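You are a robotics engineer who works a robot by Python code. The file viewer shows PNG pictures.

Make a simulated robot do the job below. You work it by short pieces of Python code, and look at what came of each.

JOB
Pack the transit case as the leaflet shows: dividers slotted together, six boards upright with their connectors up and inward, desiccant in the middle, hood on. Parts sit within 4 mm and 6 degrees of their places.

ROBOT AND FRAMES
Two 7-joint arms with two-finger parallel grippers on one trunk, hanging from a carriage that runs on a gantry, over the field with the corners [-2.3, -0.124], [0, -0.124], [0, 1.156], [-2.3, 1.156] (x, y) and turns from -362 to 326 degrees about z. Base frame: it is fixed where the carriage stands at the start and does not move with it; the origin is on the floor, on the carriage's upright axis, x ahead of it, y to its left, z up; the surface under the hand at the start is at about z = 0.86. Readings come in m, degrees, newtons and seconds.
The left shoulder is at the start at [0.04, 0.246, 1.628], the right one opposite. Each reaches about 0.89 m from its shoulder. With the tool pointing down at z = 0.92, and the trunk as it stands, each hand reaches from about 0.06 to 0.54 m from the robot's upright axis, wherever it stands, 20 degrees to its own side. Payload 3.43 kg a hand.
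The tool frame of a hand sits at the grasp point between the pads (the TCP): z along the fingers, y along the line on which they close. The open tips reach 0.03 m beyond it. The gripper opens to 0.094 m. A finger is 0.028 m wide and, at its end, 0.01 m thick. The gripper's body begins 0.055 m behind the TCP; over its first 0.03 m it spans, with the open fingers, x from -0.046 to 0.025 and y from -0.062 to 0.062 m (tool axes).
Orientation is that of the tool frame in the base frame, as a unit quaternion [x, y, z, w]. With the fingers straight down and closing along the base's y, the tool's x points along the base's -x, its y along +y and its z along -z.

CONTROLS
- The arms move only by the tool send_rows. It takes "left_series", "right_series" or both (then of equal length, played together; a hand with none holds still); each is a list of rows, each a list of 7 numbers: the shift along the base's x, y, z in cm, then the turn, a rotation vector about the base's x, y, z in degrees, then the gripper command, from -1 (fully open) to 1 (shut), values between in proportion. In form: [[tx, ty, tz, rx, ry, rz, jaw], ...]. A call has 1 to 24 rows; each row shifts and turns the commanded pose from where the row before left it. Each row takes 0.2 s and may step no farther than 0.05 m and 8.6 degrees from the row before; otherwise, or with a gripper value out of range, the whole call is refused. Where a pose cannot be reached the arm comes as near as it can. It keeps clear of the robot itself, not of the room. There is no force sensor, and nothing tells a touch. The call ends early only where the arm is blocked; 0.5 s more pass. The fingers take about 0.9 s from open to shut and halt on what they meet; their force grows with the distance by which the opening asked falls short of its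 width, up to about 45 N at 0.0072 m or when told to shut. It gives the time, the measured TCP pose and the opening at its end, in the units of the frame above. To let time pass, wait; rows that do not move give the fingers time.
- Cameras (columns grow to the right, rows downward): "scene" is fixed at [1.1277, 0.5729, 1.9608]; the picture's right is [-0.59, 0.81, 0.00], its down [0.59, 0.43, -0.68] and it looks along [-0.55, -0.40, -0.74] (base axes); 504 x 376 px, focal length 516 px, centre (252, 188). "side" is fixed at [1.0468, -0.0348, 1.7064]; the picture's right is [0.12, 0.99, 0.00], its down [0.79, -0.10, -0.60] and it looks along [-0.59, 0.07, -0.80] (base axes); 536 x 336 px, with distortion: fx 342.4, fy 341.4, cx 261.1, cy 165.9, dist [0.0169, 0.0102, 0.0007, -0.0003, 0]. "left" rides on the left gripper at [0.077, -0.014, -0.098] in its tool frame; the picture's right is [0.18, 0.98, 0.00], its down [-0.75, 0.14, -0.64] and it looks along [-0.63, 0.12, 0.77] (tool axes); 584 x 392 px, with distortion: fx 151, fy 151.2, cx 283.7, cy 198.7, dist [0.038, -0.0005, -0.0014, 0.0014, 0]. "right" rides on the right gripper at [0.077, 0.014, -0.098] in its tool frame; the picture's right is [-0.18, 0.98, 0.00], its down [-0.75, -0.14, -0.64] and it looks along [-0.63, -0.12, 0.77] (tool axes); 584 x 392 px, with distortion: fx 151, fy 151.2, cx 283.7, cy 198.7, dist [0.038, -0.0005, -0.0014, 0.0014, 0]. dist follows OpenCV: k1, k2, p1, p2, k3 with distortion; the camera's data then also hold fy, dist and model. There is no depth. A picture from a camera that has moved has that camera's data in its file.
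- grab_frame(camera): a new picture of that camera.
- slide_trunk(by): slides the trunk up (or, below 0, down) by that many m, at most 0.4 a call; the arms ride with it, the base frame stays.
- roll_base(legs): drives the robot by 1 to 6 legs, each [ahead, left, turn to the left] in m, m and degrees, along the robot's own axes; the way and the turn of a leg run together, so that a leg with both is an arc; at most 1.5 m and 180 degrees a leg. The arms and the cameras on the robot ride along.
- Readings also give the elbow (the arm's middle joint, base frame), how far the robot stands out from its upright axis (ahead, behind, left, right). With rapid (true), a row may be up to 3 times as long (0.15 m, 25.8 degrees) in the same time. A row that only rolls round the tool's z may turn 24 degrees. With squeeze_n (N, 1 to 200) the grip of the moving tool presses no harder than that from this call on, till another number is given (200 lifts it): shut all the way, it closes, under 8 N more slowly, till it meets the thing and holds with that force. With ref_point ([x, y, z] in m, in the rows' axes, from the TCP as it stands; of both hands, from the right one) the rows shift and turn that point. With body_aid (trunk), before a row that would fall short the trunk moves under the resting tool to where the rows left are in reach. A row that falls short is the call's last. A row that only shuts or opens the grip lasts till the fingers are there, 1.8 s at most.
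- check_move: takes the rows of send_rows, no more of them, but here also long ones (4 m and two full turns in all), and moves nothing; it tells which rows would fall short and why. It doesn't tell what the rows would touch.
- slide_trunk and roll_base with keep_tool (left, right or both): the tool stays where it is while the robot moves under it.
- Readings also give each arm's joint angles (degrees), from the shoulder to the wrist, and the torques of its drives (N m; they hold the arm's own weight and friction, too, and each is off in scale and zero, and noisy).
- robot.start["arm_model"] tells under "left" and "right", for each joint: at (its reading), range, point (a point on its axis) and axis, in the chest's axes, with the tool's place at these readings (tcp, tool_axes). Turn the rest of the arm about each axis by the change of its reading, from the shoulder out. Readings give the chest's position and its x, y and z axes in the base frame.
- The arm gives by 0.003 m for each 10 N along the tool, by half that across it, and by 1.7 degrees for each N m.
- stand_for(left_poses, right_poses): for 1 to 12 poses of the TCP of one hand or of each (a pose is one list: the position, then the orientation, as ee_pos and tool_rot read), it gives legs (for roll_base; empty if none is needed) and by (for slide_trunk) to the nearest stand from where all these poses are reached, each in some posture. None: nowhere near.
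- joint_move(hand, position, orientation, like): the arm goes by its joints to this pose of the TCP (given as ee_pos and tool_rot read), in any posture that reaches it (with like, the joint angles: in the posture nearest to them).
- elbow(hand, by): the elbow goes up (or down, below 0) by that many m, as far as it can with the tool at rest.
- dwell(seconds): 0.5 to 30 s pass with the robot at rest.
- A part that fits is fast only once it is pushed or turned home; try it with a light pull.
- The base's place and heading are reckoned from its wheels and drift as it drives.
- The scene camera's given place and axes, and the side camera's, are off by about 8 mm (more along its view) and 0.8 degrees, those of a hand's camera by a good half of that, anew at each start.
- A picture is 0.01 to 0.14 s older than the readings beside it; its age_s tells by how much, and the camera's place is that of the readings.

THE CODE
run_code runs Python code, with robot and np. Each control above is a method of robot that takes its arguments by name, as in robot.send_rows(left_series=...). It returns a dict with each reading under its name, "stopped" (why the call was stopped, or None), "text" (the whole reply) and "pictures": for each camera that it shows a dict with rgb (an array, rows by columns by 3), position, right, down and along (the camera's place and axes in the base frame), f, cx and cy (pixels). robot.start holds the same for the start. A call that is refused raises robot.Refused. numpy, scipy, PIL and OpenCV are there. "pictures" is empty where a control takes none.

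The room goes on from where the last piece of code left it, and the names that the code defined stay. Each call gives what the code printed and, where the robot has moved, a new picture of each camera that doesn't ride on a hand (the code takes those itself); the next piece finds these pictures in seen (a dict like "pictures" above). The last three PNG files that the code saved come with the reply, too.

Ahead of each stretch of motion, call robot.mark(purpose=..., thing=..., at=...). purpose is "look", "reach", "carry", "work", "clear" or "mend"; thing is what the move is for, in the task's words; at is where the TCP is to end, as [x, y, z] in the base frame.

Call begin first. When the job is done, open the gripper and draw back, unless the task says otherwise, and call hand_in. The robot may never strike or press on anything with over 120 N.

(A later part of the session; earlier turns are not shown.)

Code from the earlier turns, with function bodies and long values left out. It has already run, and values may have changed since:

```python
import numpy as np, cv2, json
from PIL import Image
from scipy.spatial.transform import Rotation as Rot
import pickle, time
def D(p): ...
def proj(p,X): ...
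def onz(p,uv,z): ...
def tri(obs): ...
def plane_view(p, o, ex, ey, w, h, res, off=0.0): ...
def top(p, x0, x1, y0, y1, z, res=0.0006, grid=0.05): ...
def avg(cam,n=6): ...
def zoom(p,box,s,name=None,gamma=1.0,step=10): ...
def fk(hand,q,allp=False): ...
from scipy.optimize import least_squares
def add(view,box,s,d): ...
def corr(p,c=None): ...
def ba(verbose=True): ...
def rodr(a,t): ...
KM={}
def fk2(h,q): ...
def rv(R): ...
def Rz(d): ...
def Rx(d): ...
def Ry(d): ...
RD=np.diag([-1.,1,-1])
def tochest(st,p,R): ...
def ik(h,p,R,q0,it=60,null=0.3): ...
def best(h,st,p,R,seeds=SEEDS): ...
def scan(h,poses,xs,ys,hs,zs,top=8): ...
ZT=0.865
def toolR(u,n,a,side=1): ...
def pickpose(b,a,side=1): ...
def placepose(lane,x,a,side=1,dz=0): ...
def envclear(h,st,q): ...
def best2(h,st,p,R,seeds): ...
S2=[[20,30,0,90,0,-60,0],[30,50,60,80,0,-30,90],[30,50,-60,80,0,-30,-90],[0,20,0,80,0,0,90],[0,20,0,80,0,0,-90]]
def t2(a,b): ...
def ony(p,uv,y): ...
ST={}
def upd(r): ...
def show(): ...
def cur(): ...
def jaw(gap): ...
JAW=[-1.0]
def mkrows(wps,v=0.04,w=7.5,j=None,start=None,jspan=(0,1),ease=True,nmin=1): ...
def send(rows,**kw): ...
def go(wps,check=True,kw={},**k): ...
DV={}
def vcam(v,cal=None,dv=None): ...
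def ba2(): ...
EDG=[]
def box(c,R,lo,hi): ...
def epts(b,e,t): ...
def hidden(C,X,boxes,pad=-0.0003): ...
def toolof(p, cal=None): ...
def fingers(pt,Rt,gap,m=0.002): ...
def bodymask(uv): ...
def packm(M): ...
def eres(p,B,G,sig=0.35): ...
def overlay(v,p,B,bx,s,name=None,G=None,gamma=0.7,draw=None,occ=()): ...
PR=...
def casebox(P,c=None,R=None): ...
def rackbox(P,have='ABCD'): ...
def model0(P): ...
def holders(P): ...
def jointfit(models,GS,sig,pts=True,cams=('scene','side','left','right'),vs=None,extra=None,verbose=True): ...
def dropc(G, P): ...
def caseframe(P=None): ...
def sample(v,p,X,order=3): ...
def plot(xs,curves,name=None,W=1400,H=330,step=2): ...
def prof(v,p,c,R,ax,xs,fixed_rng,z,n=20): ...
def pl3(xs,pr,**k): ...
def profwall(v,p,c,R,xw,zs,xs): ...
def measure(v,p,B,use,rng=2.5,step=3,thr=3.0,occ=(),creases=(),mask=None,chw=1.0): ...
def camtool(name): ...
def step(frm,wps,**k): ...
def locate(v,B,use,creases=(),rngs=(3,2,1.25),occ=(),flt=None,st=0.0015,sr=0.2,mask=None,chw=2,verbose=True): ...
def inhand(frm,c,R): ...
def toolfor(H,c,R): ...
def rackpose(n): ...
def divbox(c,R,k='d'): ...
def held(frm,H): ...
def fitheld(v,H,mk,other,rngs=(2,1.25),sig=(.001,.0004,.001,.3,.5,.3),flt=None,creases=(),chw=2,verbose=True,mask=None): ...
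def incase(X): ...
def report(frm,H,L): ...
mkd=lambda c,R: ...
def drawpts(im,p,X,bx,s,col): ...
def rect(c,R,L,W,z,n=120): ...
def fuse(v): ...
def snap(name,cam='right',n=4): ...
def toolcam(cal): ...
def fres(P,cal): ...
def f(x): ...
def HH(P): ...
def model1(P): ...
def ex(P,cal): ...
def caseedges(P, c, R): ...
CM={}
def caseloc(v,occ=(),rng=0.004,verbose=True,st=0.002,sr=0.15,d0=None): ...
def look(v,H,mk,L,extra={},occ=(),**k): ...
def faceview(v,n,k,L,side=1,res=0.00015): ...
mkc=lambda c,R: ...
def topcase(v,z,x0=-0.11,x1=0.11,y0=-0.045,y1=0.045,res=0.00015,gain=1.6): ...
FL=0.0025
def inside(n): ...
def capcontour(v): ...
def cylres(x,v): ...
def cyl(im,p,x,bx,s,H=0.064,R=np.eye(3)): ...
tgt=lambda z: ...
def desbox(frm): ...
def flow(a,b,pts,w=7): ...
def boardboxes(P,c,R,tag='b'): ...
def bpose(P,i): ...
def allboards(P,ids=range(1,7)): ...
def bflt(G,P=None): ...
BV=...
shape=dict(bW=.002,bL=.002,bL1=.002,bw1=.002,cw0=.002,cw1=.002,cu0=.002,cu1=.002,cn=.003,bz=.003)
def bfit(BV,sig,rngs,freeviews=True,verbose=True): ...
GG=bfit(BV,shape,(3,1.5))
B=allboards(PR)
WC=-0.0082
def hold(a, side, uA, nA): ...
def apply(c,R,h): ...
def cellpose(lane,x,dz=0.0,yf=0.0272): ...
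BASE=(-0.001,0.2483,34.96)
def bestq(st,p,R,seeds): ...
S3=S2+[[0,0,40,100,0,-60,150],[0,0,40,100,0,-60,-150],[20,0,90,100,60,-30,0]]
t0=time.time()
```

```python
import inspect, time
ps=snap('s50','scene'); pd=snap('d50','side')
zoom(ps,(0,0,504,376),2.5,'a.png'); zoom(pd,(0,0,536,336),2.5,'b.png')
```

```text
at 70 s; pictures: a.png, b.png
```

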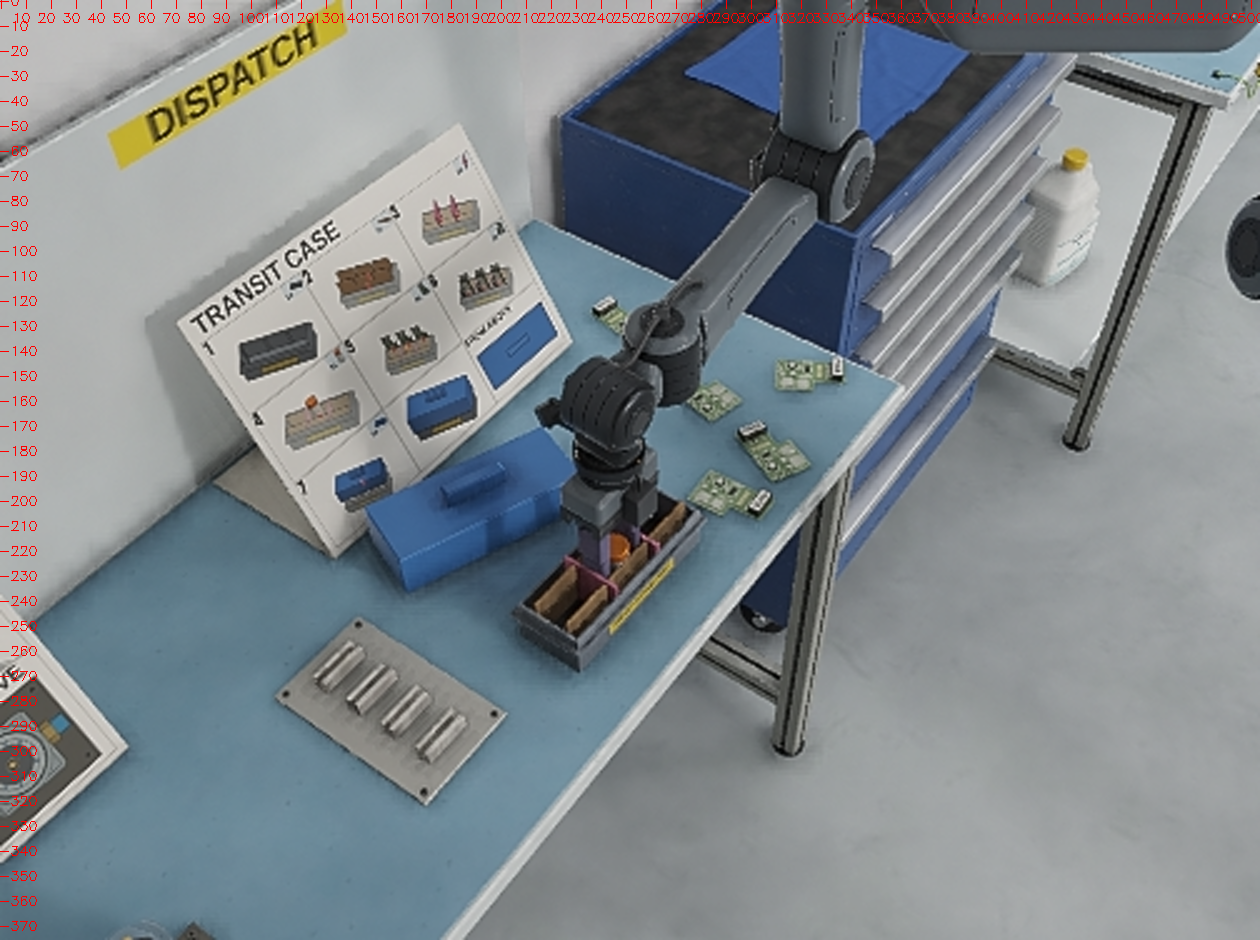

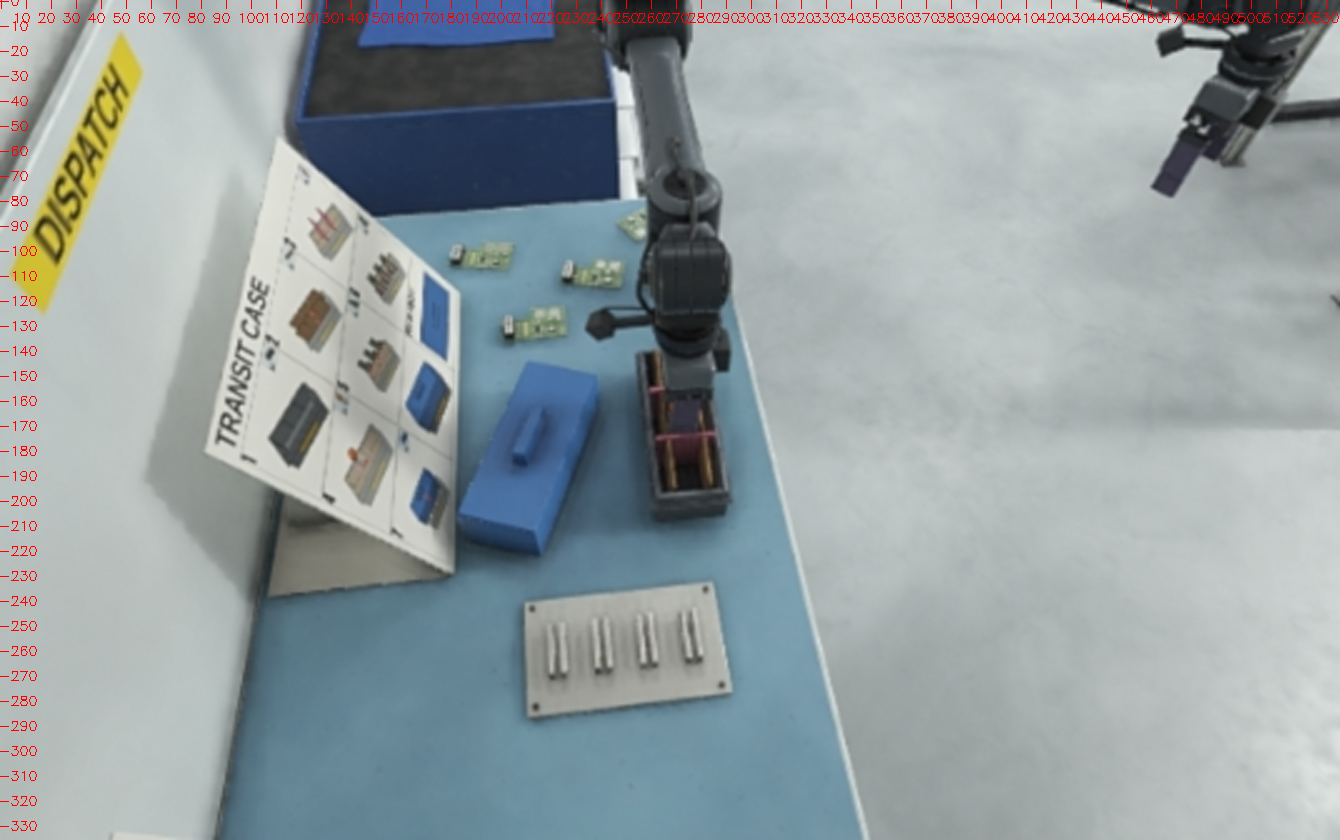

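```python
np.set_printoptions(precision=4,suppress=True,linewidth=200)
p0,R0,pts,axs,lim=KM['right']; print(p0,R0,pts,axs,lim,sep='\n')
print(S2,S3)
print({k:round(float(v),4) for k,v in PR.items()})
print({k:v for k,v in ST.items() if 'chest' in k or 'base' in k or 'stand' in k or 'trunk' in k})
print(list(ST.keys()))
t=time.time(); ik('right',*tochest((*BASE,1.52),*cur()),ST['right_joint angles'],40); print(time.time()-t)
import os; print(os.cpu_count())
```

```text
[ 0.0399 -0.2462 -0.89  ]
[[-1. -0. -0.]
 [-0.  1. -0.]
 [ 0. -0. -1.]]
[[ 0.04   -0.1732  0.    ]
 [ 0.04   -0.2462  0.    ]
 [ 0.04   -0.2462 -0.1016]
 [ 0.0713 -0.2461 -0.3387]
 [ 0.0399 -0.2461 -0.6217]
 [ 0.04   -0.2461 -0.7   ]
 [ 0.0399 -0.2462 -0.755 ]]
[[ 0.     -1.      0.    ]
 [-1.      0.      0.0001]
 [-0.0001  0.0001 -1.    ]
 [ 0.0001 -1.     -0.0001]
 [-1.     -0.0001 -0.    ]
 [ 0.0001 -1.     -0.    ]
 [-0.     -0.     -1.    ]]
[[ -66.  170.]
 [ -23.  147.]
 [-147.  147.]
 [   2.  144.]
 [ -84.   84.]
 [-115.  115.]
 [-172.  172.]]
[[20, 30, 0, 90, 0, -60, 0], [30, 50, 60, 80, 0, -30, 90], [30, 50, -60, 80, 0, -30, -90], [0, 20, 0, 80, 0, 0, 90], [0, 20, 0, 80, 0, 0, -90]] [[20, 30, 0, 90, 0, -60, 0], [30, 50, 60, 80, 0, -30, 90], [30, 50, -60, 80, 0, -30, -90], [0, 20, 0, 80, 0, 0, 90], [0, 20, 0, 80, 0, 0, -90], [0, 0, 40, 100, 0, -60, 150], [0, 0, 40, 100, 0, -60, -150], [20, 0, 90, 100, 60, -30, 0]]
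{'zt': 0.8626, 'kx': 0.4753, 'ky': 0.0663, 'kyaw': -0.0192, 'kL': 0.1049, 'kW': 0.0389, 'kH': 0.0487, 'kw': 0.0039, 'lw': 0.0048, 'lz1': 0.0389, 'lz0': 0.0314, 'px': 0.7186, 'py': -0.0237, 'pyaw': -0.0013, 'pL': 0.059, 'pW': 0.0993, 'pH': 0.0044, 'dL': 0.0989, 'dH': 0.0562, 'dT': 0.0017, 'cL': 0.0327, 'cH': 0.0564, 'cT': 0.0023, 'Ax': 0.7185, 'Ay': -0.0911, 'Ayaw': -0.0002, 'Alean': -0.0026, 'Bx': 0.7188, 'By': -0.0459, 'Byaw': -0.0006, 'Blean': -0.0042, 'Cx': 0.7189, 'Cy': -0.0015, 'Cyaw': 0.0056, 'Clean': 0.0442, 'Dx': 0.7192, 'Dy': 0.0437, 'Dyaw': 0.0026, 'Dlean': 0.047, 'fd': 0.0016, 'fw': 0.0141, 'fz': 0.03, 'sx': 0.0151, 'sy': 0.0145, 'sz': -0.0012, 'hx': -0.0009, 'hy': 0.001, 'hz': 0.0727, 'hr': -0.0052, 'hp': 0.0008, 'hw': -0.0016, 'bW': 0.0262, 'bL': 0.0843, 'bL1': 0.0467, 'bT': 0.0001, 'bw1': 0.0097, 'cw0': -0.0233, 'cw1': 0.0069, 'cu0': 0.0694, 'cu1': 0.0808, 'cn': 0.0105, 'bz': 0.0028, 'b1x': 0.1269, 'b1y': -0.1276, 'b1a': 2.9589, 'b2x': 0.1831, 'b2y': 0.0261, 'b2a': 2.9234, 'b3x': 0.2606, 'b3y': -0.0576, 'b3a': 3.1489, 'b4x': 0.2304, 'b4y': 0.1404, 'b4a': 2.6776, 'b5x': 0.3046, 'b5y': 0.0621, 'b5a': 0.0465, 'b6x': 0.0958, 'b6y': 0.0393, 'b6a': 0.5503}
{'trunk travel left (down, up)': [-0.671, 0.11], 'stands out': [0.529, 0.094, 0.317, 0.499], 'chest position': [-0.001, 0.2483, 1.5188], 'chest axes': [[0.8196, 0.573, 0.0], [-0.573, 0.8196, 0.0], [0.0, 0.0, 1.0]]}
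['stopped', 't', 'left_ee_pos', 'left_tool_rot', 'left_finger_gap', 'left_joint angles', 'left_joint torques', 'left_elbow', 'right_ee_pos', 'right_tool_rot', 'right_finger_gap', 'right_joint angles', 'right_joint torques', 'right_elbow', 'trunk travel left (down, up)', 'robot x, y, heading', 'stands out', 'chest position', 'chest axes', "right joints allow a turn about the tool's z of"]
0.021306514739990234
2
at 70 s; pictures: none, as the robot has not moved
```

```python
def rodrB(a,t):
    Kx=np.array([[0,-a[2],a[1]],[a[2],0,-a[0]],[-a[1],a[0],0]]); return np.eye(3)+np.sin(t)[:,None,None]*Kx+(1-np.cos(t))[:,None,None]*(Kx@Kx)
def fkB(h,Q):
    p0,R0,pts,axs,_=KM[h]; N=len(Q); R=np.tile(np.eye(3),(N,1,1)); t=np.zeros((N,3)); PP=np.empty((N,7,3)); AA=np.empty((N,7,3))
    for i in range(7):
        PP[:,i]=R@pts[i]+t; AA[:,i]=R@axs[i]; Ri=rodrB(axs[i],np.radians(Q[:,i])); t=t+np.einsum('nij,nj->ni',R,pts[i]-Ri@pts[i]); R=R@Ri
    return R@p0+t,R@R0,PP,AA
def ikB(h,P,R,Q,it=36,null=0.3):
    lim=KM[h][4]; Q=np.array(Q,float); mid=lim.mean(1); half=(lim[:,1]-lim[:,0])/2
    for k in range(it+1):
        pp,RR,PP,AA=fkB(h,Q); e=np.c_[P-pp,0.3*Rot.from_matrix(R@RR.transpose(0,2,1)).as_rotvec()]
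        if k==it: break
        J=np.concatenate([np.cross(AA,pp[:,None]-PP),0.3*AA],2).transpose(0,2,1)
        M=J@J.transpose(0,2,1)+1e-4*np.eye(6); g=np.zeros_like(Q)
        if null and k<it-7:
            mg=np.minimum(Q-lim[:,0],lim[:,1]-Q); g=-np.sign(Q-mid)*np.exp(-mg/12)*null
        y=np.linalg.solve(M,(e-np.einsum('nij,nj->ni',J,g))[...,None])[...,0]; dq=g+np.einsum('nij,ni->nj',J,y)
        m=np.abs(dq).max(1,keepdims=True); dq*=np.minimum(1,0.4/np.maximum(m,1e-9))
        Q=np.clip(Q+np.degrees(dq),lim[:,0],lim[:,1])
    return Q,np.linalg.norm(e,axis=1),np.minimum(Q-lim[:,0],lim[:,1]-Q).min(1),PP
def scanB(h,STS,p,R,seeds):
    STS=np.array(STS,float); Rb=rodrB(np.array([0,0,1.]),np.radians(STS[:,2])); o=STS[:,[0,1,3]]
    P=np.einsum('nji,nj->ni',Rb,p-o); RR=Rb.transpose(0,2,1)@R; best=np.full(len(STS),-99.); bq=np.zeros((len(STS),7))
    for s in seeds:
        Q,e,m,PP=ikB(h,P,RR,np.tile(s,(len(STS),1)))
        W=np.einsum('nij,nkj->nki',Rb,PP[:,[1,3,4,5]])+o[:,None]; pts=np.concatenate([W[:,i:i+1]+(W[:,i+1:i+2]-W[:,i:i+1])*np.linspace(0,1,5)[None,:,None] for i in range(3)],1)
        d=np.minimum(pts[...,1]+0.385,pts[...,2]-ZT-0.03); dl=(pts[...,1]+0.195)*0.866+(pts[...,2]-ZT)*0.5; dl=np.sqrt(np.maximum(dl,0)**2+np.maximum(0.195-pts[...,0],0)**2)
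        sc=np.where(e<1e-3,np.minimum(m,1000*(np.minimum(d,dl).min(1)-0.055)),-e*1000); k=sc>best; best[k]=sc[k]; bq[k]=Q[k]
    return best,bq
import itertools
XS=[0,-0.08,-0.16]; YS=[0.1,0.18,0.25,0.33,0.41]; HS=[0,15,35,50,65,80]; ZS=[1.47,1.55,1.62]
STS=np.array(list(itertools.product(XS,YS,HS,ZS)))
h25=hold(25,1,0.086,0.0005); h60=hold(60,1,0.076,0.0014); h80=hold(80,1,0.073,0.0014)
PO={'p1':apply(*bpose(PR,1),h25),'p3':apply(*bpose(PR,3),h25),'p2_25':apply(*bpose(PR,2),h25),'p2_55':apply(*bpose(PR,2),hold(55,1,0.077,0.0014)),
    'p4':apply(*bpose(PR,4),h60),'p5':apply(*bpose(PR,5),h80),'p6':apply(*bpose(PR,6),h60)}
for x in(-0.068,0,0.068):
    PO['m25_%d'%(x*1000)]=apply(*cellpose(-1,x),h25); PO['m25h_%d'%(x*1000)]=apply(*cellpose(-1,x,0.065),h25)
    PO['q60_%d'%(x*1000)]=apply(*cellpose(1,x),h60 if x else h80)
t=time.time(); SC={}
for k,(p,R) in PO.items():
    SC[k]=scanB('right',STS,p,R,S3+[[20,40,60,60,-40,-80,90],[20,40,60,60,40,80,90]])
print(time.time()-t)
M={k:v[0].reshape(len(XS),len(YS),len(HS),len(ZS)).max(3) for k,v in SC.items()}
print(list(M))
tot=np.min([M[k] for k in M],0)
for idx in np.dstack(np.unravel_index(np.argsort(-tot.ravel()),tot.shape))[0][:15]:
    i,j,l=idx; print(XS[i],YS[j],HS[l],[int(M[k][i,j,l]) for k in M])
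print('now',[int(M[k][0,2,2]) for k in M])
```

```text
28.927353382110596
['p1', 'p3', 'p2_25', 'p2_55', 'p4', 'p5', 'p6', 'm25_-68', 'm25h_-68', 'q60_-68', 'm25_0', 'm25h_0', 'q60_0', 'm25_68', 'm25h_68', 'q60_68']
-0.16 0.18 65 [20, 23, 34, 18, 32, -1, 16, 27, 27, 43, 28, 28, 44, 22, 29, 48]
0 0.41 35 [15, 23, 35, 13, 23, -1, 26, 20, 7, 41, 28, 12, 50, 20, 22, 52]
-0.16 0.41 50 [10, 21, 26, 15, 25, -2, 29, 28, 29, 43, 29, 29, 63, 33, 29, 43]
-0.08 0.1 65 [18, 23, 35, 20, 31, -2, 7, 16, 17, 34, 21, 19, 42, 27, 25, 46]
-0.16 0.33 35 [35, 23, 42, 20, 37, -2, 19, 22, 23, 55, 22, 25, 40, 11, 28, 40]
-0.08 0.25 80 [3, 11, 18, 7, 19, -2, 20, 24, 21, 24, 30, 27, 38, 27, 29, 26]
-0.08 0.33 65 [5, 14, 19, 10, 19, -2, 23, 26, 16, 34, 28, 28, 44, 29, 29, 32]
-0.16 0.1 65 [18, 23, 40, 20, 32, -3, 15, 18, 20, 39, 26, 23, 52, 10, 27, 44]
-0.08 0.25 50 [22, 23, 37, 20, 31, -3, 17, 23, 10, 43, 21, 22, 49, 21, 23, 49]
-0.16 0.1 80 [18, 23, 28, 19, 29, -4, 20, 27, 26, 34, 25, 30, 43, 13, 28, 37]
-0.08 0.33 50 [15, 23, 32, 20, 21, -4, 21, 24, 12, 44, 26, 22, 43, 30, 28, 50]
0 0.1 65 [18, 23, 29, 20, 24, -5, 1, 18, 4, 33, 17, 14, 36, 24, 22, 36]
0 0.18 50 [20, 23, 35, 20, 30, -5, -1, 13, 0, 39, 18, 7, 48, 20, 21, 52]
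-0.08 0.25 65 [10, 22, 26, 19, 21, -5, 19, 25, 14, 35, 26, 26, 37, 28, 28, 45]
0 0.33 65 [4, 13, 18, 9, 19, -5, 15, 19, 11, 28, 24, 14, 36, 30, 25, 31]
now [28, 23, 33, 20, 34, -31, 13, 17, -24, 57, 19, 5, 48, 17, 18, 57]
at 70 s; pictures: none, as the robot has not moved
```

```python
def sdbox(X,lo,hi):
    d=np.maximum(np.array(lo)-X,X-np.array(hi)); return np.linalg.norm(np.maximum(d,0),axis=-1)+np.minimum(d.max(-1),0)
LN=np.array([0,0.866,0.5]); LU=np.array([0,-0.5,0.866])
def sdleaf(X):
    Y=X-np.array([0,-0.195,ZT]); return sdbox(np.stack([Y[...,0],Y@LU,Y@LN],-1),(0.195,0,-0.2),(0.615,0.31,0))
def sdenv(X):
    return np.minimum.reduce([sdbox(X,(0.022,-0.5,0.3),(2,0.175,ZT)),X[...,1]+0.4,sdleaf(X),sdbox(X,(-0.8,-0.5,0),(-0.07,0.075,0.985))])
def scanB(h,STS,p,R,seeds):
    STS=np.array(STS,float); Rb=rodrB(np.array([0,0,1.]),np.radians(STS[:,2])); o=STS[:,[0,1,3]]
    P=np.einsum('nji,nj->ni',Rb,p-o); RR=Rb.transpose(0,2,1)@R; best=np.full(len(STS),-99.); bq=np.zeros((len(STS),7))
    for s in seeds:
        Q,e,m,PP=ikB(h,P,RR,np.tile(s,(len(STS),1)))
        W=np.einsum('nij,nkj->nki',Rb,PP[:,[1,3,4,5]])+o[:,None]; pts=np.concatenate([W[:,i:i+1]+(W[:,i+1:i+2]-W[:,i:i+1])*np.linspace(0,1,5)[None,:,None] for i in range(3)],1)
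        sc=np.where(e<1e-3,np.minimum(m,1000*(sdenv(pts).min(1)-0.055)),-e*1000); k=sc>best; best[k]=sc[k]; bq[k]=Q[k]
    return best,bq
XS=[-0.06,-0.12,-0.18,-0.24]; YS=[0.18,0.25,0.32,0.39]; HS=[25,35,45,55,65]; ZS=[1.44,1.5,1.56,1.62]
STS=np.array(list(itertools.product(XS,YS,HS,ZS)))
h20=hold(20,1,0.087,0.0003); h62=hold(62,1,0.0755,0.0014); h76=hold(76,1,0.0735,0.0014)
PO={'p1':apply(*bpose(PR,1),h20),'p3':apply(*bpose(PR,3),h20),'p2':apply(*bpose(PR,2),h20),
    'p4':apply(*bpose(PR,4),h62),'p5':apply(*bpose(PR,5),h76),'p6':apply(*bpose(PR,6),h62)}
for x in(-0.068,0.068):
    PO['m_%d'%(x*1000)]=apply(*cellpose(-1,x),h20); PO['mh_%d'%(x*1000)]=apply(*cellpose(-1,x,0.075),h20)
    PO['q_%d'%(x*1000)]=apply(*cellpose(1,x),h62)
PO['hood']=(np.array([0.483,-0.106,0.957]),Rz(-21)@RD); PO['hood2']=(np.array([0.475,0.066,1.05]),RD)
t=time.time(); SC={}; S4=S3+[[20,40,60,60,-40,-80,90],[20,40,60,60,40,80,90]]
for k,(p,R) in PO.items(): SC[k]=scanB('right',STS,p,R,S4)
M4={k:v[0].reshape(len(XS),len(YS),len(HS),len(ZS)) for k,v in SC.items()}; M={k:v.max(3) for k,v in M4.items()}
print(list(M)); tot=np.min([M[k] for k in M],0)
for i,j,l in np.dstack(np.unravel_index(np.argsort(-tot.ravel()),tot.shape))[0][:10]: print(XS[i],YS[j],HS[l],[int(M[k][i,j,l]) for k in M])
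tot=np.min([M4[k] for k in M4],0); print('single z')
for i,j,l,z in np.dstack(np.unravel_index(np.argsort(-tot.ravel()),tot.shape))[0][:12]: print(XS[i],YS[j],HS[l],ZS[z],[int(M4[k][i,j,l,z]) for k in M])
```

```text
['p1', 'p3', 'p2', 'p4', 'p5', 'p6', 'm_-68', 'mh_-68', 'q_-68', 'm_68', 'mh_68', 'q_68', 'hood', 'hood2']
-0.18 0.25 55 [26, 40, 45, 28, 18, 17, 22, 29, 53, 24, 31, 53, 41, 31]
-0.18 0.39 45 [16, 33, 40, 28, 17, 25, 30, 32, 47, 28, 33, 43, 37, 34]
-0.12 0.32 55 [15, 29, 35, 24, 21, 20, 25, 20, 43, 31, 32, 50, 38, 28]
-0.18 0.25 45 [35, 40, 46, 34, 15, 17, 20, 23, 60, 17, 31, 44, 44, 32]
-0.18 0.32 45 [27, 40, 49, 30, 15, 19, 26, 30, 55, 25, 31, 43, 37, 33]
-0.12 0.39 25 [39, 34, 33, 35, 14, 18, 20, 18, 49, 25, 25, 36, 37, 33]
-0.12 0.18 65 [23, 37, 37, 30, 14, 16, 26, 23, 40, 29, 30, 49, 39, 22]
-0.18 0.18 65 [25, 36, 41, 32, 14, 16, 26, 24, 42, 19, 31, 50, 41, 29]
-0.18 0.32 55 [16, 27, 39, 26, 14, 21, 30, 31, 46, 31, 34, 55, 35, 32]
-0.18 0.25 65 [14, 28, 35, 24, 17, 18, 26, 28, 42, 28, 31, 45, 40, 30]
single z
-0.06 0.39 35 1.56 [22, 39, 39, 29, 12, 4, 12, 4, 42, 9, 23, 50, 38, 28]
-0.06 0.25 65 1.56 [11, 25, 24, 20, 17, 3, 14, 6, 34, 20, 28, 37, 29, 15]
-0.12 0.25 65 1.56 [13, 27, 27, 22, 11, 3, 24, 15, 35, 15, 29, 38, 35, 16]
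-0.06 0.32 55 1.56 [13, 28, 27, 22, 13, 5, 12, 3, 37, 25, 25, 39, 34, 18]
-0.12 0.39 35 1.5 [27, 38, 39, 23, 3, 3, 12, 5, 44, 19, 26, 45, 34, 25]
-0.06 0.32 45 1.56 [20, 40, 37, 25, 12, 2, 11, 3, 38, 21, 22, 65, 33, 17]
-0.18 0.39 45 1.44 [14, 28, 33, 12, 4, 2, 17, 12, 47, 28, 33, 43, 31, 3]
-0.12 0.39 55 1.5 [10, 15, 20, 14, 4, 1, 17, 12, 37, 33, 29, 45, 32, 15]
-0.12 0.39 45 1.5 [12, 31, 32, 16, 4, 1, 14, 9, 46, 29, 29, 53, 33, 8]
-0.06 0.18 65 1.56 [19, 30, 28, 21, 6, 1, 15, 5, 35, 14, 27, 37, 25, 15]
-0.18 0.32 65 1.5 [8, 17, 20, 14, 14, 1, 28, 23, 31, 24, 29, 35, 36, 9]
-0.18 0.39 65 1.44 [4, 9, 9, 5, 7, 0, 27, 25, 16, 32, 29, 19, 30, 2]
at 70 s; pictures: none, as the robot has not moved
```

```python
ZS2=[1.38,1.42,1.46,1.5,1.54,1.58,1.62]
for b in [(-0.18,0.32,45),(-0.18,0.33,35),(-0.14,0.31,45)]:
    print(b); S=[(*b,z) for z in ZS2]
    for k,(p,R) in PO.items():
        s,q=scanB('right',S,p,R,S4); print('  %-7s'%k,np.round(s).astype(int),np.round(q[s.argmax()]).astype(int))
print(ST['left_ee_pos'],ST['left_elbow'],ST['robot x, y, heading'])
```

```text
(-0.18, 0.32, 45)
  p1      [ 13  17  21  24  29  26 -10] [ -37   55  -87   40   55   22 -111]
  p3      [41 41 41 41 41 34 -6] [ -13   98 -102   85   41   24 -127]
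  p2      [34 40 44 46 48 49 49] [ -17   58  -89   58   33   11 -121]
  p4      [ 7 14 19 22 28 35 15] [ -31   32  -37   38   44   55 -124]
  p5      [-14   0   4  15  11 -15 -50] [  39   -8  106   33   67   60 -148]
  p6      [-52 -39 -25 -10   2   8  20] [ -7  11 -84  43  53 -95 -44]
  m_-68   [  8  11  15  21  30  22 -29] [ 44   7 110  33  52  55   7]
  mh_-68  [ 5  6  9 12 16 22 30] [ 44   7 113  32  48  57   5]
  q_-68   [38 44 49 44 42 47 52] [ -8  63 -45  54 -20  29  25]
  m_68    [ 33  32  20 -26 -58 -89 -99] [ 61  11 104  43  51  56 -14]
  mh_68   [ 26  30  34  30  14 -31 -62] [ 61  12 105  41  50  57 -14]
  q_68    [ 54  42  45  42  32  -8 -34] [ -8  93 -38  70 -27  40  42]
  hood    [ 11  18  28  35  40  28 -17] [ 16  30  77  42  31 -72 -42]
  hood2   [11 13 17 21 26 25 33] [ 15  12  56  66  48 -82 -59]
(-0.18, 0.33, 35)
  p1      [32 34 36 38 39 35 18] [ -23   67  -92   52   43   25 -122]
  p3      [33 32 31 31 33 36 -4] [  8  21  99  41  12 -79  17]
  p2      [32 38 38 38 39 40 41] [  -6   62  -89   62   20   14 -131]
  p4      [20 26 29 33 38 40 20] [ -22   39  -50   42   42   51 -124]
  p5      [-52 -40   4  16  15 -32 -65] [  41   -7  113   23   59   77 -155]
  p6      [-15  -5   0   1   2   8  20] [ -2  11 -93  42  55 -95 -50]
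  m_-68   [  5   9  13  20  25 -13 -46] [ 48   2 117  29  32  67 -11]
  mh_-68  [ 2  3  5 10 14 21 26] [ 47   3 120  28  27  68 -15]
  q_-68   [45 48 50 51 60 54 45] [ 15  74 -66  71 -24  24  31]
  m_68    [ 30  19 -24 -50 -76 -99 -99] [ 65   7 112  32  36  69 -25]
  mh_68   [ 23  28  30  13 -28 -52 -80] [ 65   8 113  32  33  70 -27]
  q_68    [ 26  32  39  31  16 -25 -50] [ 52  65 -88  42 -45  39  21]
  hood    [ 16  21  31  39  38  13 -35] [ 27  28  61  43  45 -75 -52]
  hood2   [27 21 20 18 17 27 34] [ 19  11  43  62  39 -81 -48]
(-0.14, 0.31, 45)
  p1      [12 16 20 23 27 27 14] [ -38   55  -91   46   57   16 -115]
  p3      [40 41 41 41 41 41 31] [ -17   91 -100   85   42   19 -129]
  p2      [31 37 40 42 44 46 48] [ -18   57  -91   62   35    6 -123]
  p4      [ 8 13 18 21 26 32 23] [ -33   31  -42   39   52   51 -122]
  p5      [-43 -24  -3   7  18  -4 -42] [  36   -5  121   23   53   75 -154]
  p6      [-69 -59 -47 -34   0   7  19] [ -8   6 -86  40  52 -96 -40]
  m_-68   [ 3  6  9 14 21 28 -6] [ 41   5 119  31  41  60   3]
  mh_-68  [-4  1  3  6 10 14 22] [ 41  -1 101  41  59  45  15]
  q_-68   [35 40 46 43 40 54 48] [-12  76 -59  75  -1  22  42]
  m_68    [ 24  29  32  20 -26 -60 -93] [ 55  12 115  35  42  62 -12]
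  mh_68   [ 18  21  25  30  31  17 -30] [ 54  13 116  33  40  63 -13]
  q_68    [46 53 50 53 47 34 -4] [-13  94 -43  77 -14  35  49]
  hood    [ 8 14 21 32 37 44 31] [ 13  24  81  46  26 -70 -40]
  hood2   [ 9  9 13 15 26 28 30] [  1  11  63  76 -52 -85  34]
[0.2549, 0.722, 1.0497] [-0.0224, 0.5059, 1.1901] [0.0001, 0.252, 35.0]
at 70 s; pictures: none, as the robot has not moved
```

```python
def stnow(): 
    c=ST['chest position']; a=ST['chest axes'][0]; return (c[0],c[1],np.degrees(np.arctan2(a[1],a[0])),c[2])
def remap(st,p,R):
    pc,Rc=tochest(st,p,R); s=stnow(); Rb=Rz(s[2]); return Rb@pc+np.array([s[0],s[1],s[3]]),Rb@Rc
def longrows(poses,start=None):
    p0,R0=start or cur(); rows=[]
    for p,R in poses:
        rows.append([*((p-p0)*100),*np.degrees(rv(R@R0.T)),JAW[0]]); p0,R0=p,R
    return [[float(x) for x in r] for r in rows]
def up(P,dz): return P[0]+np.array([0,0,dz]),P[1]
def chk(poses,st=None):
    if st is not None: poses=[remap(st,*P) for P in poses]
    t=time.time(); r=robot.check_move(right_series=longrows(poses)); return r
h25=hold(25,1,0.0855,0.0006)
pk=apply(*bpose(PR,1),h25); pl_=apply(*cellpose(-1,0.0),h25)
seq=[up(pk,0.1),pk,up(pk,0.14),up(pl_,0.09),pl_]
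t=time.time(); r=chk([up(cur(),0.1)]+[remap((-0.18,0.32,45,1.48),*P) for P in seq]); print(time.time()-t); print({k:v for k,v in r.items() if k!='pictures'})
```

```text
0.6902987957000732
{'stopped': None, 'text': "right hand would fall short: row 2, 3, 4, 5, 6 (row 2: the arm would meet the robot's body; short by 0.388 m and 130.0 degrees; another posture of the arm reaches the last pose; with body_aid the robot looks for a place from which the rows are in reach)", 'right hand would fall short': "row 2, 3, 4, 5, 6 (row 2: the arm would meet the robot's body; short by 0.388 m and 130.0 degrees; another posture of the arm reaches the last pose; with body_aid the robot looks for a place from which the rows are in reach)"}
at 70 s; pictures: scene, side
```

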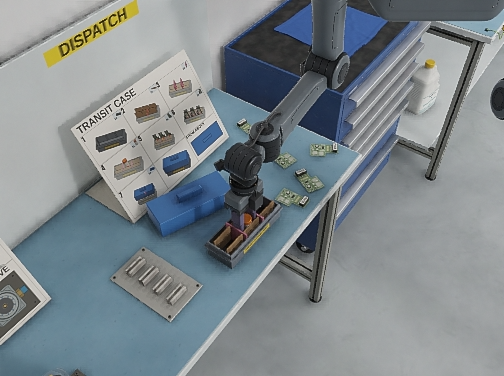

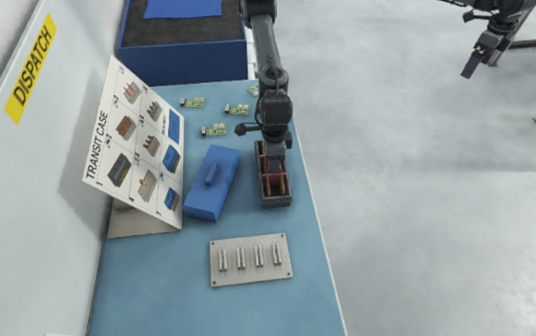

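```python
def back(P,d): return P[0]-P[1][:,2]*d,P[1]
def short(r):
    k='right hand would fall short'
    return r.get(k,'OK' if 'short' not in r['text'] else r['text'])[:95]
def boardseq(i,h,lane,x):
    pk=apply(*bpose(PR,i),h); pl_=apply(*cellpose(lane,x),h)
    return [back(pk,0.07),pk,up(pk,0.13),up(pl_,0.09),pl_,up(back(pl_,0.03),0.07)]
def trial(st,seq):
    pre=[up(cur(),0.08),remap(st,np.array([0.28,-0.05,1.03]),Rz(-5)@RD)]
    return short(chk(pre+[remap(st,*P) for P in seq]))
for b in [(-0.18,0.32,45),(-0.12,0.32,55),(-0.18,0.39,45),(-0.12,0.39,25),(-0.18,0.25,55),(-0.06,0.39,35),(-0.1,0.36,45)]:
    for z in(1.46,1.52,1.58):
        print(b,z,[trial((*b,z),boardseq(1,h25,-1,x))[:70] for x in(-0.068,0.068)])
```

```text
(-0.18, 0.32, 45) 1.46 ["row 3, 4, 5, 6, 7, 8 (row 3: the arm would meet the robot's body; shor", "row 3, 4, 5, 6, 7, 8 (row 3: the arm would meet the robot's body; shor"]
(-0.18, 0.32, 45) 1.52 ["row 3, 4, 5, 6, 8 (row 3: the arm would meet the robot's body; short b", "row 3, 4, 5, 6, 7 (row 3: the arm would meet the robot's body; short b"]
(-0.18, 0.32, 45) 1.58 ["row 5, 6 (row 5: the arm would meet the robot's body; short by 0.044 m", "row 5, 6, 7, 8 (row 5: the arm would meet the robot's body; short by 0"]
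(-0.12, 0.32, 55) 1.46 ["row 3, 4, 5, 6, 7, 8 (row 3: the arm would meet the robot's body; shor", "row 3, 4, 5, 6, 7, 8 (row 3: the arm would meet the robot's body; shor"]
(-0.12, 0.32, 55) 1.52 ["row 3, 4, 5, 6 (row 3: the arm would meet the robot's body; short by 0", "row 3, 4, 5, 6 (row 3: the arm would meet the robot's body; short by 0"]
(-0.12, 0.32, 55) 1.58 ['row 3, 4, 5, 6, 7, 8 (row 3: joint 3 at its end (1 is at the shoulder)', 'row 3, 4, 5, 6, 7, 8 (row 3: joint 3 at its end (1 is at the shoulder)']
(-0.18, 0.39, 45) 1.46 ["row 3, 4, 5, 6, 7, 8 (row 3: the arm would meet the robot's body; shor", "row 3, 4, 5, 6, 7, 8 (row 3: the arm would meet the robot's body; shor"]
(-0.18, 0.39, 45) 1.52 ["row 5, 6, 7, 8 (row 5: the arm would meet the robot's body; short by 0", "row 5, 6, 7, 8 (row 5: the arm would meet the robot's body; short by 0"]
(-0.18, 0.39, 45) 1.58 ['row 3, 4, 5 (row 3: the arm is stretched; short by 0.022 m and 8.0 deg', 'row 3, 4, 5, 7, 8 (row 3: the arm is stretched; short by 0.022 m and 8']
(-0.12, 0.39, 25) 1.46 ["row 3, 4, 5, 6, 7, 8 (row 3: the arm would meet the robot's body; shor", "row 3, 4, 5, 6, 7, 8 (row 3: the arm would meet the robot's body; shor"]
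(-0.12, 0.39, 25) 1.52 ["row 3, 4, 5, 6, 8 (row 3: the arm would meet the robot's body; short b", "row 3, 4, 5, 6, 7 (row 3: the arm would meet the robot's body; short b"]
(-0.12, 0.39, 25) 1.58 ["row 5, 6, 7 (row 5: the arm would meet the robot's body; short by 0.02", "row 5, 6, 7, 8 (row 5: the arm would meet the robot's body; short by 0"]
(-0.18, 0.25, 55) 1.46 ["row 2, 3, 4, 5, 6, 7, 8 (row 2: the arm would meet the robot's body; s", "row 2, 3, 4, 5, 6, 7, 8 (row 2: the arm would meet the robot's body; s"]
(-0.18, 0.25, 55) 1.52 ["row 3, 4, 5, 6, 7, 8 (row 3: the arm would meet the robot's body; shor", "row 3, 4, 5, 6, 7 (row 3: the arm would meet the robot's body; short b"]
(-0.18, 0.25, 55) 1.58 ["row 5, 6 (row 5: the arm would meet the robot's body; short by 0.061 m", "row 5, 7, 8 (row 5: the arm would meet the robot's body; short by 0.06"]
(-0.06, 0.39, 35) 1.46 ["row 3, 4, 5, 6, 7, 8 (row 3: the arm would meet the robot's body; shor", "row 3, 4, 5, 6, 7, 8 (row 3: the arm would meet the robot's body; shor"]
(-0.06, 0.39, 35) 1.52 ["row 3, 4, 5, 6 (row 3: the arm would meet the robot's body; short by 0", "row 3, 4, 5, 6 (row 3: the arm would meet the robot's body; short by 0"]
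(-0.06, 0.39, 35) 1.58 ['row 4, 6, 8 (row 4: the arm is stretched; short by 0.03 m and 0.0 degr', 'row 4 (row 4: the arm is stretched; short by 0.03 m and 0.0 degrees; a']
(-0.1, 0.36, 45) 1.46 ["row 3, 4, 5, 6, 7, 8 (row 3: the arm would meet the robot's body; shor", "row 3, 4, 5, 6, 7, 8 (row 3: the arm would meet the robot's body; shor"]
(-0.1, 0.36, 45) 1.52 ["row 3, 4, 5, 6, 7, 8 (row 3: the arm would meet the robot's body; shor", "row 3, 4, 5, 6, 7 (row 3: the arm would meet the robot's body; short b"]
(-0.1, 0.36, 45) 1.58 ['row 4, 6 (row 4: joint 3 at its end (1 is at the shoulder); short by 0', 'row 4, 7 (row 4: joint 3 at its end (1 is at the shoulder); short by 0']
at 70 s; pictures: scene, side
```

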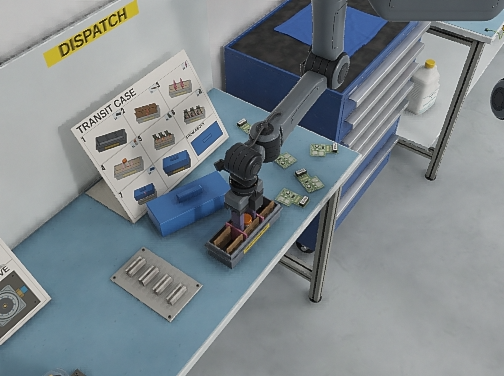

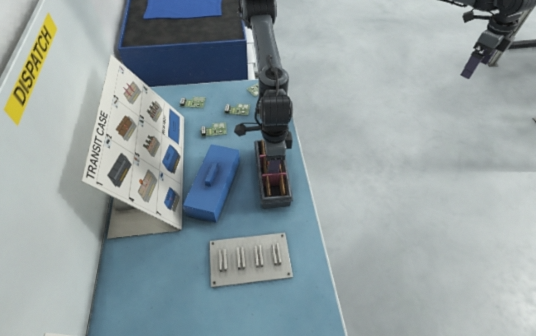

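```python
LIM0=KM['right'][4].copy()
def setlim(lo3=None):
    L=LIM0.copy()
    if lo3 is not None: L[2,0]=lo3
    KM['right']=(*KM['right'][:4],L)
setlim(0)
SP=[[10,20,90,50,10,-70,10],[45,8,110,35,45,55,0],[20,10,60,70,40,-60,-40]]
XS=[0,-0.06,-0.12,-0.18,-0.24]; YS=[0.18,0.25,0.32,0.39,0.46]; HS=[5,20,35,50,65]; ZS=[1.42,1.47,1.52,1.57,1.62]
STS=np.array(list(itertools.product(XS,YS,HS,ZS))); sh=(len(XS),len(YS),len(HS),len(ZS))
hA=hold(24,1,0.0855,0.0006); hB=hold(28,1,0.0835,0.0014); hM=hold(21,1,0.091,-0.001)
PO={}
for i,h in((1,hA),(3,hB),(2,hM)):
    pk=apply(*bpose(PR,i),h); PO['p%d'%i]=pk; PO['l%d'%i]=up(pk,0.07)
for n,x,h in(('a',-0.068,hB),('m',0,hM),('b',0.068,hA)):
    P=apply(*cellpose(-1,x),h); PO['c'+n]=P; PO['h'+n]=up(P,0.07)
t=time.time(); SC={k:scanB('right',STS,p,R,SP) for k,(p,R) in PO.items()}; print(time.time()-t); setlim()
M4={k:v[0].reshape(sh) for k,v in SC.items()}
PK={i:np.minimum(M4['p%d'%i],M4['l%d'%i]) for i in(1,3,2)}; PL={n:np.minimum(M4['c'+n],M4['h'+n]) for n in'amb'}
print('best z per pose group'); tot=np.min([v.max(3) for v in [*PK.values(),*PL.values()]],0)
for i,j,l in np.dstack(np.unravel_index(np.argsort(-tot.ravel()),tot.shape))[0][:12]: print(XS[i],YS[j],HS[l],[np.round(v[i,j,l]).astype(int).tolist() for v in [*PK.values(),*PL.values()]])
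```

```text
12.990719318389893
best z per pose group
-0.18 0.32 35 [[0, -17, 5, 14, -2], [1, -16, 5, 14, -20], [4, 2, 9, 16, 23], [2, 4, 9, 15, -26], [12, 18, -7, -46, -84], [24, -22, -56, -91, -99]]
-0.12 0.32 35 [[-6, -26, 4, 12, 20], [-14, 2, 3, 11, 14], [4, 9, 8, 12, 19], [-29, -20, 1, 5, 14], [3, 6, 12, -4, -46], [14, 20, -8, -47, -85]]
-0.18 0.25 50 [[-79, -29, 3, 11, 8], [-11, 0, 3, 11, 14], [5, 11, 9, 13, 16], [4, 7, 11, 18, -4], [16, 20, 18, -27, -65], [29, 14, -30, -69, -99]]
-0.18 0.18 50 [[-11, -31, 3, 10, 9], [-3, 6, 3, 11, 14], [2, 2, 1, 5, 14], [1, 5, 10, 16, -21], [14, 20, 8, -43, -79], [20, -9, -44, -82, -99]]
-0.18 0.39 35 [[-43, 1, 10, -20, -61], [4, 0, 12, -24, -59], [3, 6, 8, 16, 28], [7, 9, 13, 18, -24], [17, 20, 14, -44, -79], [28, -15, -51, -87, -99]]
-0.12 0.46 35 [[-12, 10, -36, -80, -99], [-36, 9, -21, -57, -93], [2, -5, 7, 16, 25], [7, 9, 11, 16, 20], [14, 17, 20, 18, -45], [23, 26, 8, -43, -84]]
-0.24 0.32 50 [[-48, 0, 8, -1, -53], [4, 1, 12, -27, -65], [4, 11, 8, 16, 20], [18, 21, 25, 12, -39], [30, 23, -18, -60, -99], [8, -38, -76, -99, -99]]
-0.12 0.18 50 [[-91, -38, 1, 9, 4], [-19, 5, 2, 9, 14], [2, 1, 1, 3, 8], [-72, -31, 0, 6, 10], [3, 8, 15, 6, -41], [16, 21, 7, -39, -78]]
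-0.18 0.46 35 [[5, 8, -49, -85, -99], [8, -7, -41, -74, -99], [4, 1, 9, 19, 15], [13, 15, 18, 23, -25], [22, 26, 14, -41, -81], [28, -17, -53, -89, -99]]
-0.06 0.46 20 [[-38, 2, 16, -32, -70], [2, -8, 7, -20, -54], [2, 3, 6, 14, 27], [0, 2, 4, 7, 11], [4, 5, 9, 15, -33], [9, 13, 19, -33, -74]]
-0.12 0.39 20 [[2, -10, 6, 19, -22], [1, 2, 6, 14, -32], [4, 6, 8, 16, 24], [-16, -4, 2, 7, -17], [2, 7, 13, -35, -72], [14, -12, -43, -77, -99]]
-0.06 0.39 35 [[-58, -9, 7, -2, -53], [-13, -33, 3, 13, -28], [1, -15, 5, 13, 21], [-16, -8, 1, 4, 8], [2, 4, 7, 12, -3], [9, 12, 17, 17, -45]]
at 70 s; pictures: none, as the robot has not moved
```

```python
print(KM['left'][4].T)
mir=np.array([1,1,1,1,1,1,1.])
print(KM['left'][3],ST['left_joint angles'])
```

```text
[[ -66.  -23. -147.    2.  -84. -115. -172.]
 [ 170.  147.  147.  144.   84.  115.  172.]]
[[ 0.     -1.      0.    ]
 [ 1.      0.      0.    ]
 [-0.0001 -0.0001  1.    ]
 [-0.0001 -1.     -0.0001]
 [ 1.     -0.0001  0.0001]
 [-0.0001 -1.      0.    ]
 [-0.0002 -0.      1.    ]] [10.0, -4.9, 9.3, 93.4, -27.4, -104.1, 18.3]
at 70 s; pictures: none, as the robot has not moved
```

```python
def limset(h,hi3=None,lo2=None):
    L=LIM0.copy()
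    if hi3 is not None: L[2,1]=hi3
    if lo2 is not None: L[1,0]=lo2
    KM[h]=(*KM[h][:4],L)
SE=[[0,40,-40,80,0,-30,0],[0,40,-40,80,0,30,120],[0,40,-40,80,0,30,-120],[-30,30,0,90,0,0,0]]
for h in('left','right'): limset(h,60,-15)
PO2=dict(PO); PO2.update({'p4':apply(*bpose(PR,4),h62),'p5':apply(*bpose(PR,5),h76),'p6':apply(*bpose(PR,6),h62),'qa':apply(*cellpose(1,-0.068),h62),'qb':apply(*cellpose(1,0.068),h62)})
XS=[0,-0.1]; YS=[-0.05,0.05,0.15,0.25,0.35]; HS=[-110,-90,-70,-50,-30,-10]; ZS=[1.42,1.52,1.62]
STS=np.array(list(itertools.product(XS,YS,HS,ZS))); sh=(len(XS),len(YS),len(HS),len(ZS))
ML={k:scanB('left',STS,p,R,SE)[0].reshape(sh) for k,(p,R) in PO2.items()}
ks=list(PO); print(list(PO2)); tot=np.min([ML[k] for k in ks],0)
for i,j,l,z in np.dstack(np.unravel_index(np.argsort(-tot.ravel()),tot.shape))[0][:8]: print(XS[i],YS[j],HS[l],ZS[z],[int(ML[k][i,j,l,z]) for k in PO2])
XS2=[0,-0.1]; YS2=[0.1,0.18,0.25,0.35,0.45,0.55]; HS2=[0,20,35,50,65,80,95,110,125]
STS2=np.array(list(itertools.product(XS2,YS2,HS2,ZS))); sh2=(len(XS2),len(YS2),len(HS2),len(ZS))
MR={k:scanB('right',STS2,p,R,SE)[0].reshape(sh2) for k,(p,R) in PO2.items()}
for h in('left','right'): limset(h)
for nm,ks in(('picks',['p1','l1','p3','l3','p2','l2']),('places',['ca','ha','cm','hm','cb','hb']),('p4',['p4']),('p5',['p5']),('p6',['p6']),('q',['qa','qb'])):
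    tot=np.min([MR[k] for k in ks],0); print(nm,'x=0 rows y',YS2,'cols h',HS2); print(np.c_[np.round(tot[0].max(2)),np.full(len(YS2),999),np.round(tot[1].max(2))].astype(int))
```

```text
['p1', 'l1', 'p3', 'l3', 'p2', 'l2', 'ca', 'ha', 'cm', 'hm', 'cb', 'hb', 'p4', 'p5', 'p6', 'qa', 'qb']
-0.1 0.05 -70 1.52 [14, 15, 14, 15, 19, 16, 27, 17, 29, 18, 37, 24, 0, 25, 16, 14, 17]
-0.1 0.25 -90 1.52 [16, 13, 14, 15, 18, 17, 25, 15, 25, 14, 30, 17, 0, 23, 9, 14, 18]
-0.1 0.15 -70 1.42 [12, 13, 14, 13, 16, 16, 28, 21, 25, 15, 31, 20, 0, 18, 9, 8, 7]
-0.1 -0.05 -50 1.42 [12, 13, 13, 13, 13, 13, 35, 28, 36, 23, 47, 33, -20, 20, 11, 6, 7]
0 0.25 -110 1.62 [18, 18, 14, 20, 25, 20, 22, 12, 28, 12, 28, 15, 15, -26, -43, 36, 40]
-0.1 -0.05 -50 1.52 [13, 11, 14, 14, 21, 14, 44, 39, 51, 40, 34, 52, -20, 35, 17, 14, 18]
0 0.15 -90 1.62 [9, 12, 14, 18, 21, 18, 26, 18, 31, 17, 32, 20, 13, -28, -82, 27, 31]
0 0.05 -70 1.52 [9, 11, 14, 16, 18, 14, 26, 17, 24, 15, 27, 18, -2, 21, -10, 14, 14]
picks x=0 rows y [0.1, 0.18, 0.25, 0.35, 0.45, 0.55] cols h [0, 20, 35, 50, 65, 80, 95, 110, 125]
[[ -5   2   4  14  14  10   2 -94 -99 999  -1   6  11  14  14  14   3   0 -99]
 [ 13  11  14  14  14   2 -26 -99 -99 999   7  14  14  14  14   4 -16 -49 -99]
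 [ 14  14  14  14   4 -15 -69 -99 -99 999  14  14  14  14   7  -3 -48 -99 -99]
 [ 14  14  14   2 -34 -94 -99 -99 -99 999  12  14  14   7 -25 -34 -99 -99 -99]
 [ 10  14 -24 -40 -99 -99 -99 -99 -99 999   7  14   2  -2 -99 -99 -99 -99 -99]
 [-34 -18 -99 -99 -99 -99 -99 -99 -99 999 -31 -29 -74 -99 -99 -99 -99 -99 -99]]
places x=0 rows y [0.1, 0.18, 0.25, 0.35, 0.45, 0.55] cols h [0, 20, 35, 50, 65, 80, 95, 110, 125]
[[-99 -99 -77 -35 -21   2   8  17  32 999 -99 -99 -99 -91 -63  -1   8  18  29]
 [-99 -83 -44 -38   2  10  15  26  30 999 -99 -80 -79 -70 -13   3  11  29  26]
 [-77 -62 -25 -11   5  14  22  33  28 999 -93 -59 -57 -47  -3   7  16  31  23]
 [-51 -41  -6   4  10  15  27  29  30 999 -69 -37 -10  -7   3  12  30  26  22]
 [-11 -13   0  14  18  22  31  25  21 999 -29 -15   5   8  11  22  29  21 -23]
 [  0   8  11   5  19  32  26  18 -24 999 -31   6  16  15  20  30  24 -25 -79]]
p4 x=0 rows y [0.1, 0.18, 0.25, 0.35, 0.45, 0.55] cols h [0, 20, 35, 50, 65, 80, 95, 110, 125]
[[ 35  33  30  26  21  15   5  -6 -25 999  33  38  35  36  27  15  11   0   4]
 [ 37  32  33  25  15  12 -25 -33 -66 999  39  37  37  36  23  13   6   4  -1]
 [ 40  35  34  24  12   5   2 -77 -99 999  35  40  39  31  17  11  10   1 -63]
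 [ 34  33  23  13  16   1   3 -99 -99 999  40  38  26  17  16  15   6 -61 -99]
 [ 39  31  21  18   4  -8 -69 -99 -99 999  44  41  25  20   5   7 -50 -99 -99]
 [ 40  25  10  10 -36 -96 -99 -99 -99 999  50  25  15  12 -30 -83 -99 -99 -99]]
p5 x=0 rows y [0.1, 0.18, 0.25, 0.35, 0.45, 0.55] cols h [0, 20, 35, 50, 65, 80, 95, 110, 125]
[[-99 -99 -56 -24 -53   5  12  19  25 999 -99 -99 -46 -25 -46   0   7  18  25]
 [-97 -30 -42 -46   1   8  19  21  26 999 -99 -56  -9 -41 -34   4  12  21  26]
 [-31 -36 -44 -23   4  18  20  22  28 999 -54 -11 -23 -39   0   6  16  22  30]
 [ -4 -35 -14  17  19  23  20  24  34 999 -29   0 -24 -15   3  19  18  24  38]
 [  0 -16  20  24  27  23  20  29  37 999  14   3   1   3  13  15  20  32  32]
 [  6   4  24  26  18  16  25  35  31 999  18  10  10  13  21  21  27  32  28]]
p6 x=0 rows y [0.1, 0.18, 0.25, 0.35, 0.45, 0.55] cols h [0, 20, 35, 50, 65, 80, 95, 110, 125]
[[-40 -27 -32 -37 -37 -32   5   9  16 999 -20 -30 -39 -56 -18   8  11  14  18]
 [-48 -54 -52 -39 -32 -15   5   8  14 999 -28 -49   3   9  12  13  12  14  17]
 [  7   4   1 -32 -15   2   6   6  12 999   9  13  14  14  16  15  12  13  17]
 [ 17  17  16  12   4  10  10   9   7 999  20  19  20  20  22  16  16  13  17]
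 [ 17  23  23  16  13  16  13   7   1 999  25  22  23  27  23  21  19  12  15]
 [ 19  34  28  18  24  19  13   2 -99 999  26  34  35  31  26  26  22  15   5]]
q x=0 rows y [0.1, 0.18, 0.25, 0.35, 0.45, 0.55] cols h [0, 20, 35, 50, 65, 80, 95, 110, 125]
[[ 31  46  56  50  48  35  25  16  10 999  18  45  48  54  52  36  23  15   4]
 [ 38  47  54  52  40  30  19  11   0 999  27  44  47  52  43  30  19   4  -7]
 [ 39  46  56  49  35  24  14   1  -7 999  31  43  49  47  37  25   7   2 -66]
 [ 37  47  57  41  27  17   3  -4 -57 999  25  38  55  43  27  11  -2 -76 -99]
 [ 34  48  49  33  14   4 -27 -49 -99 999  18  37  43  37  17 -27 -29 -99 -99]
 [ 28  39  43  21  -2  -6 -99 -99 -99 999 -42  20  34   9 -13 -97 -99 -99 -99]]
at 70 s; pictures: none, as the robot has not moved
```

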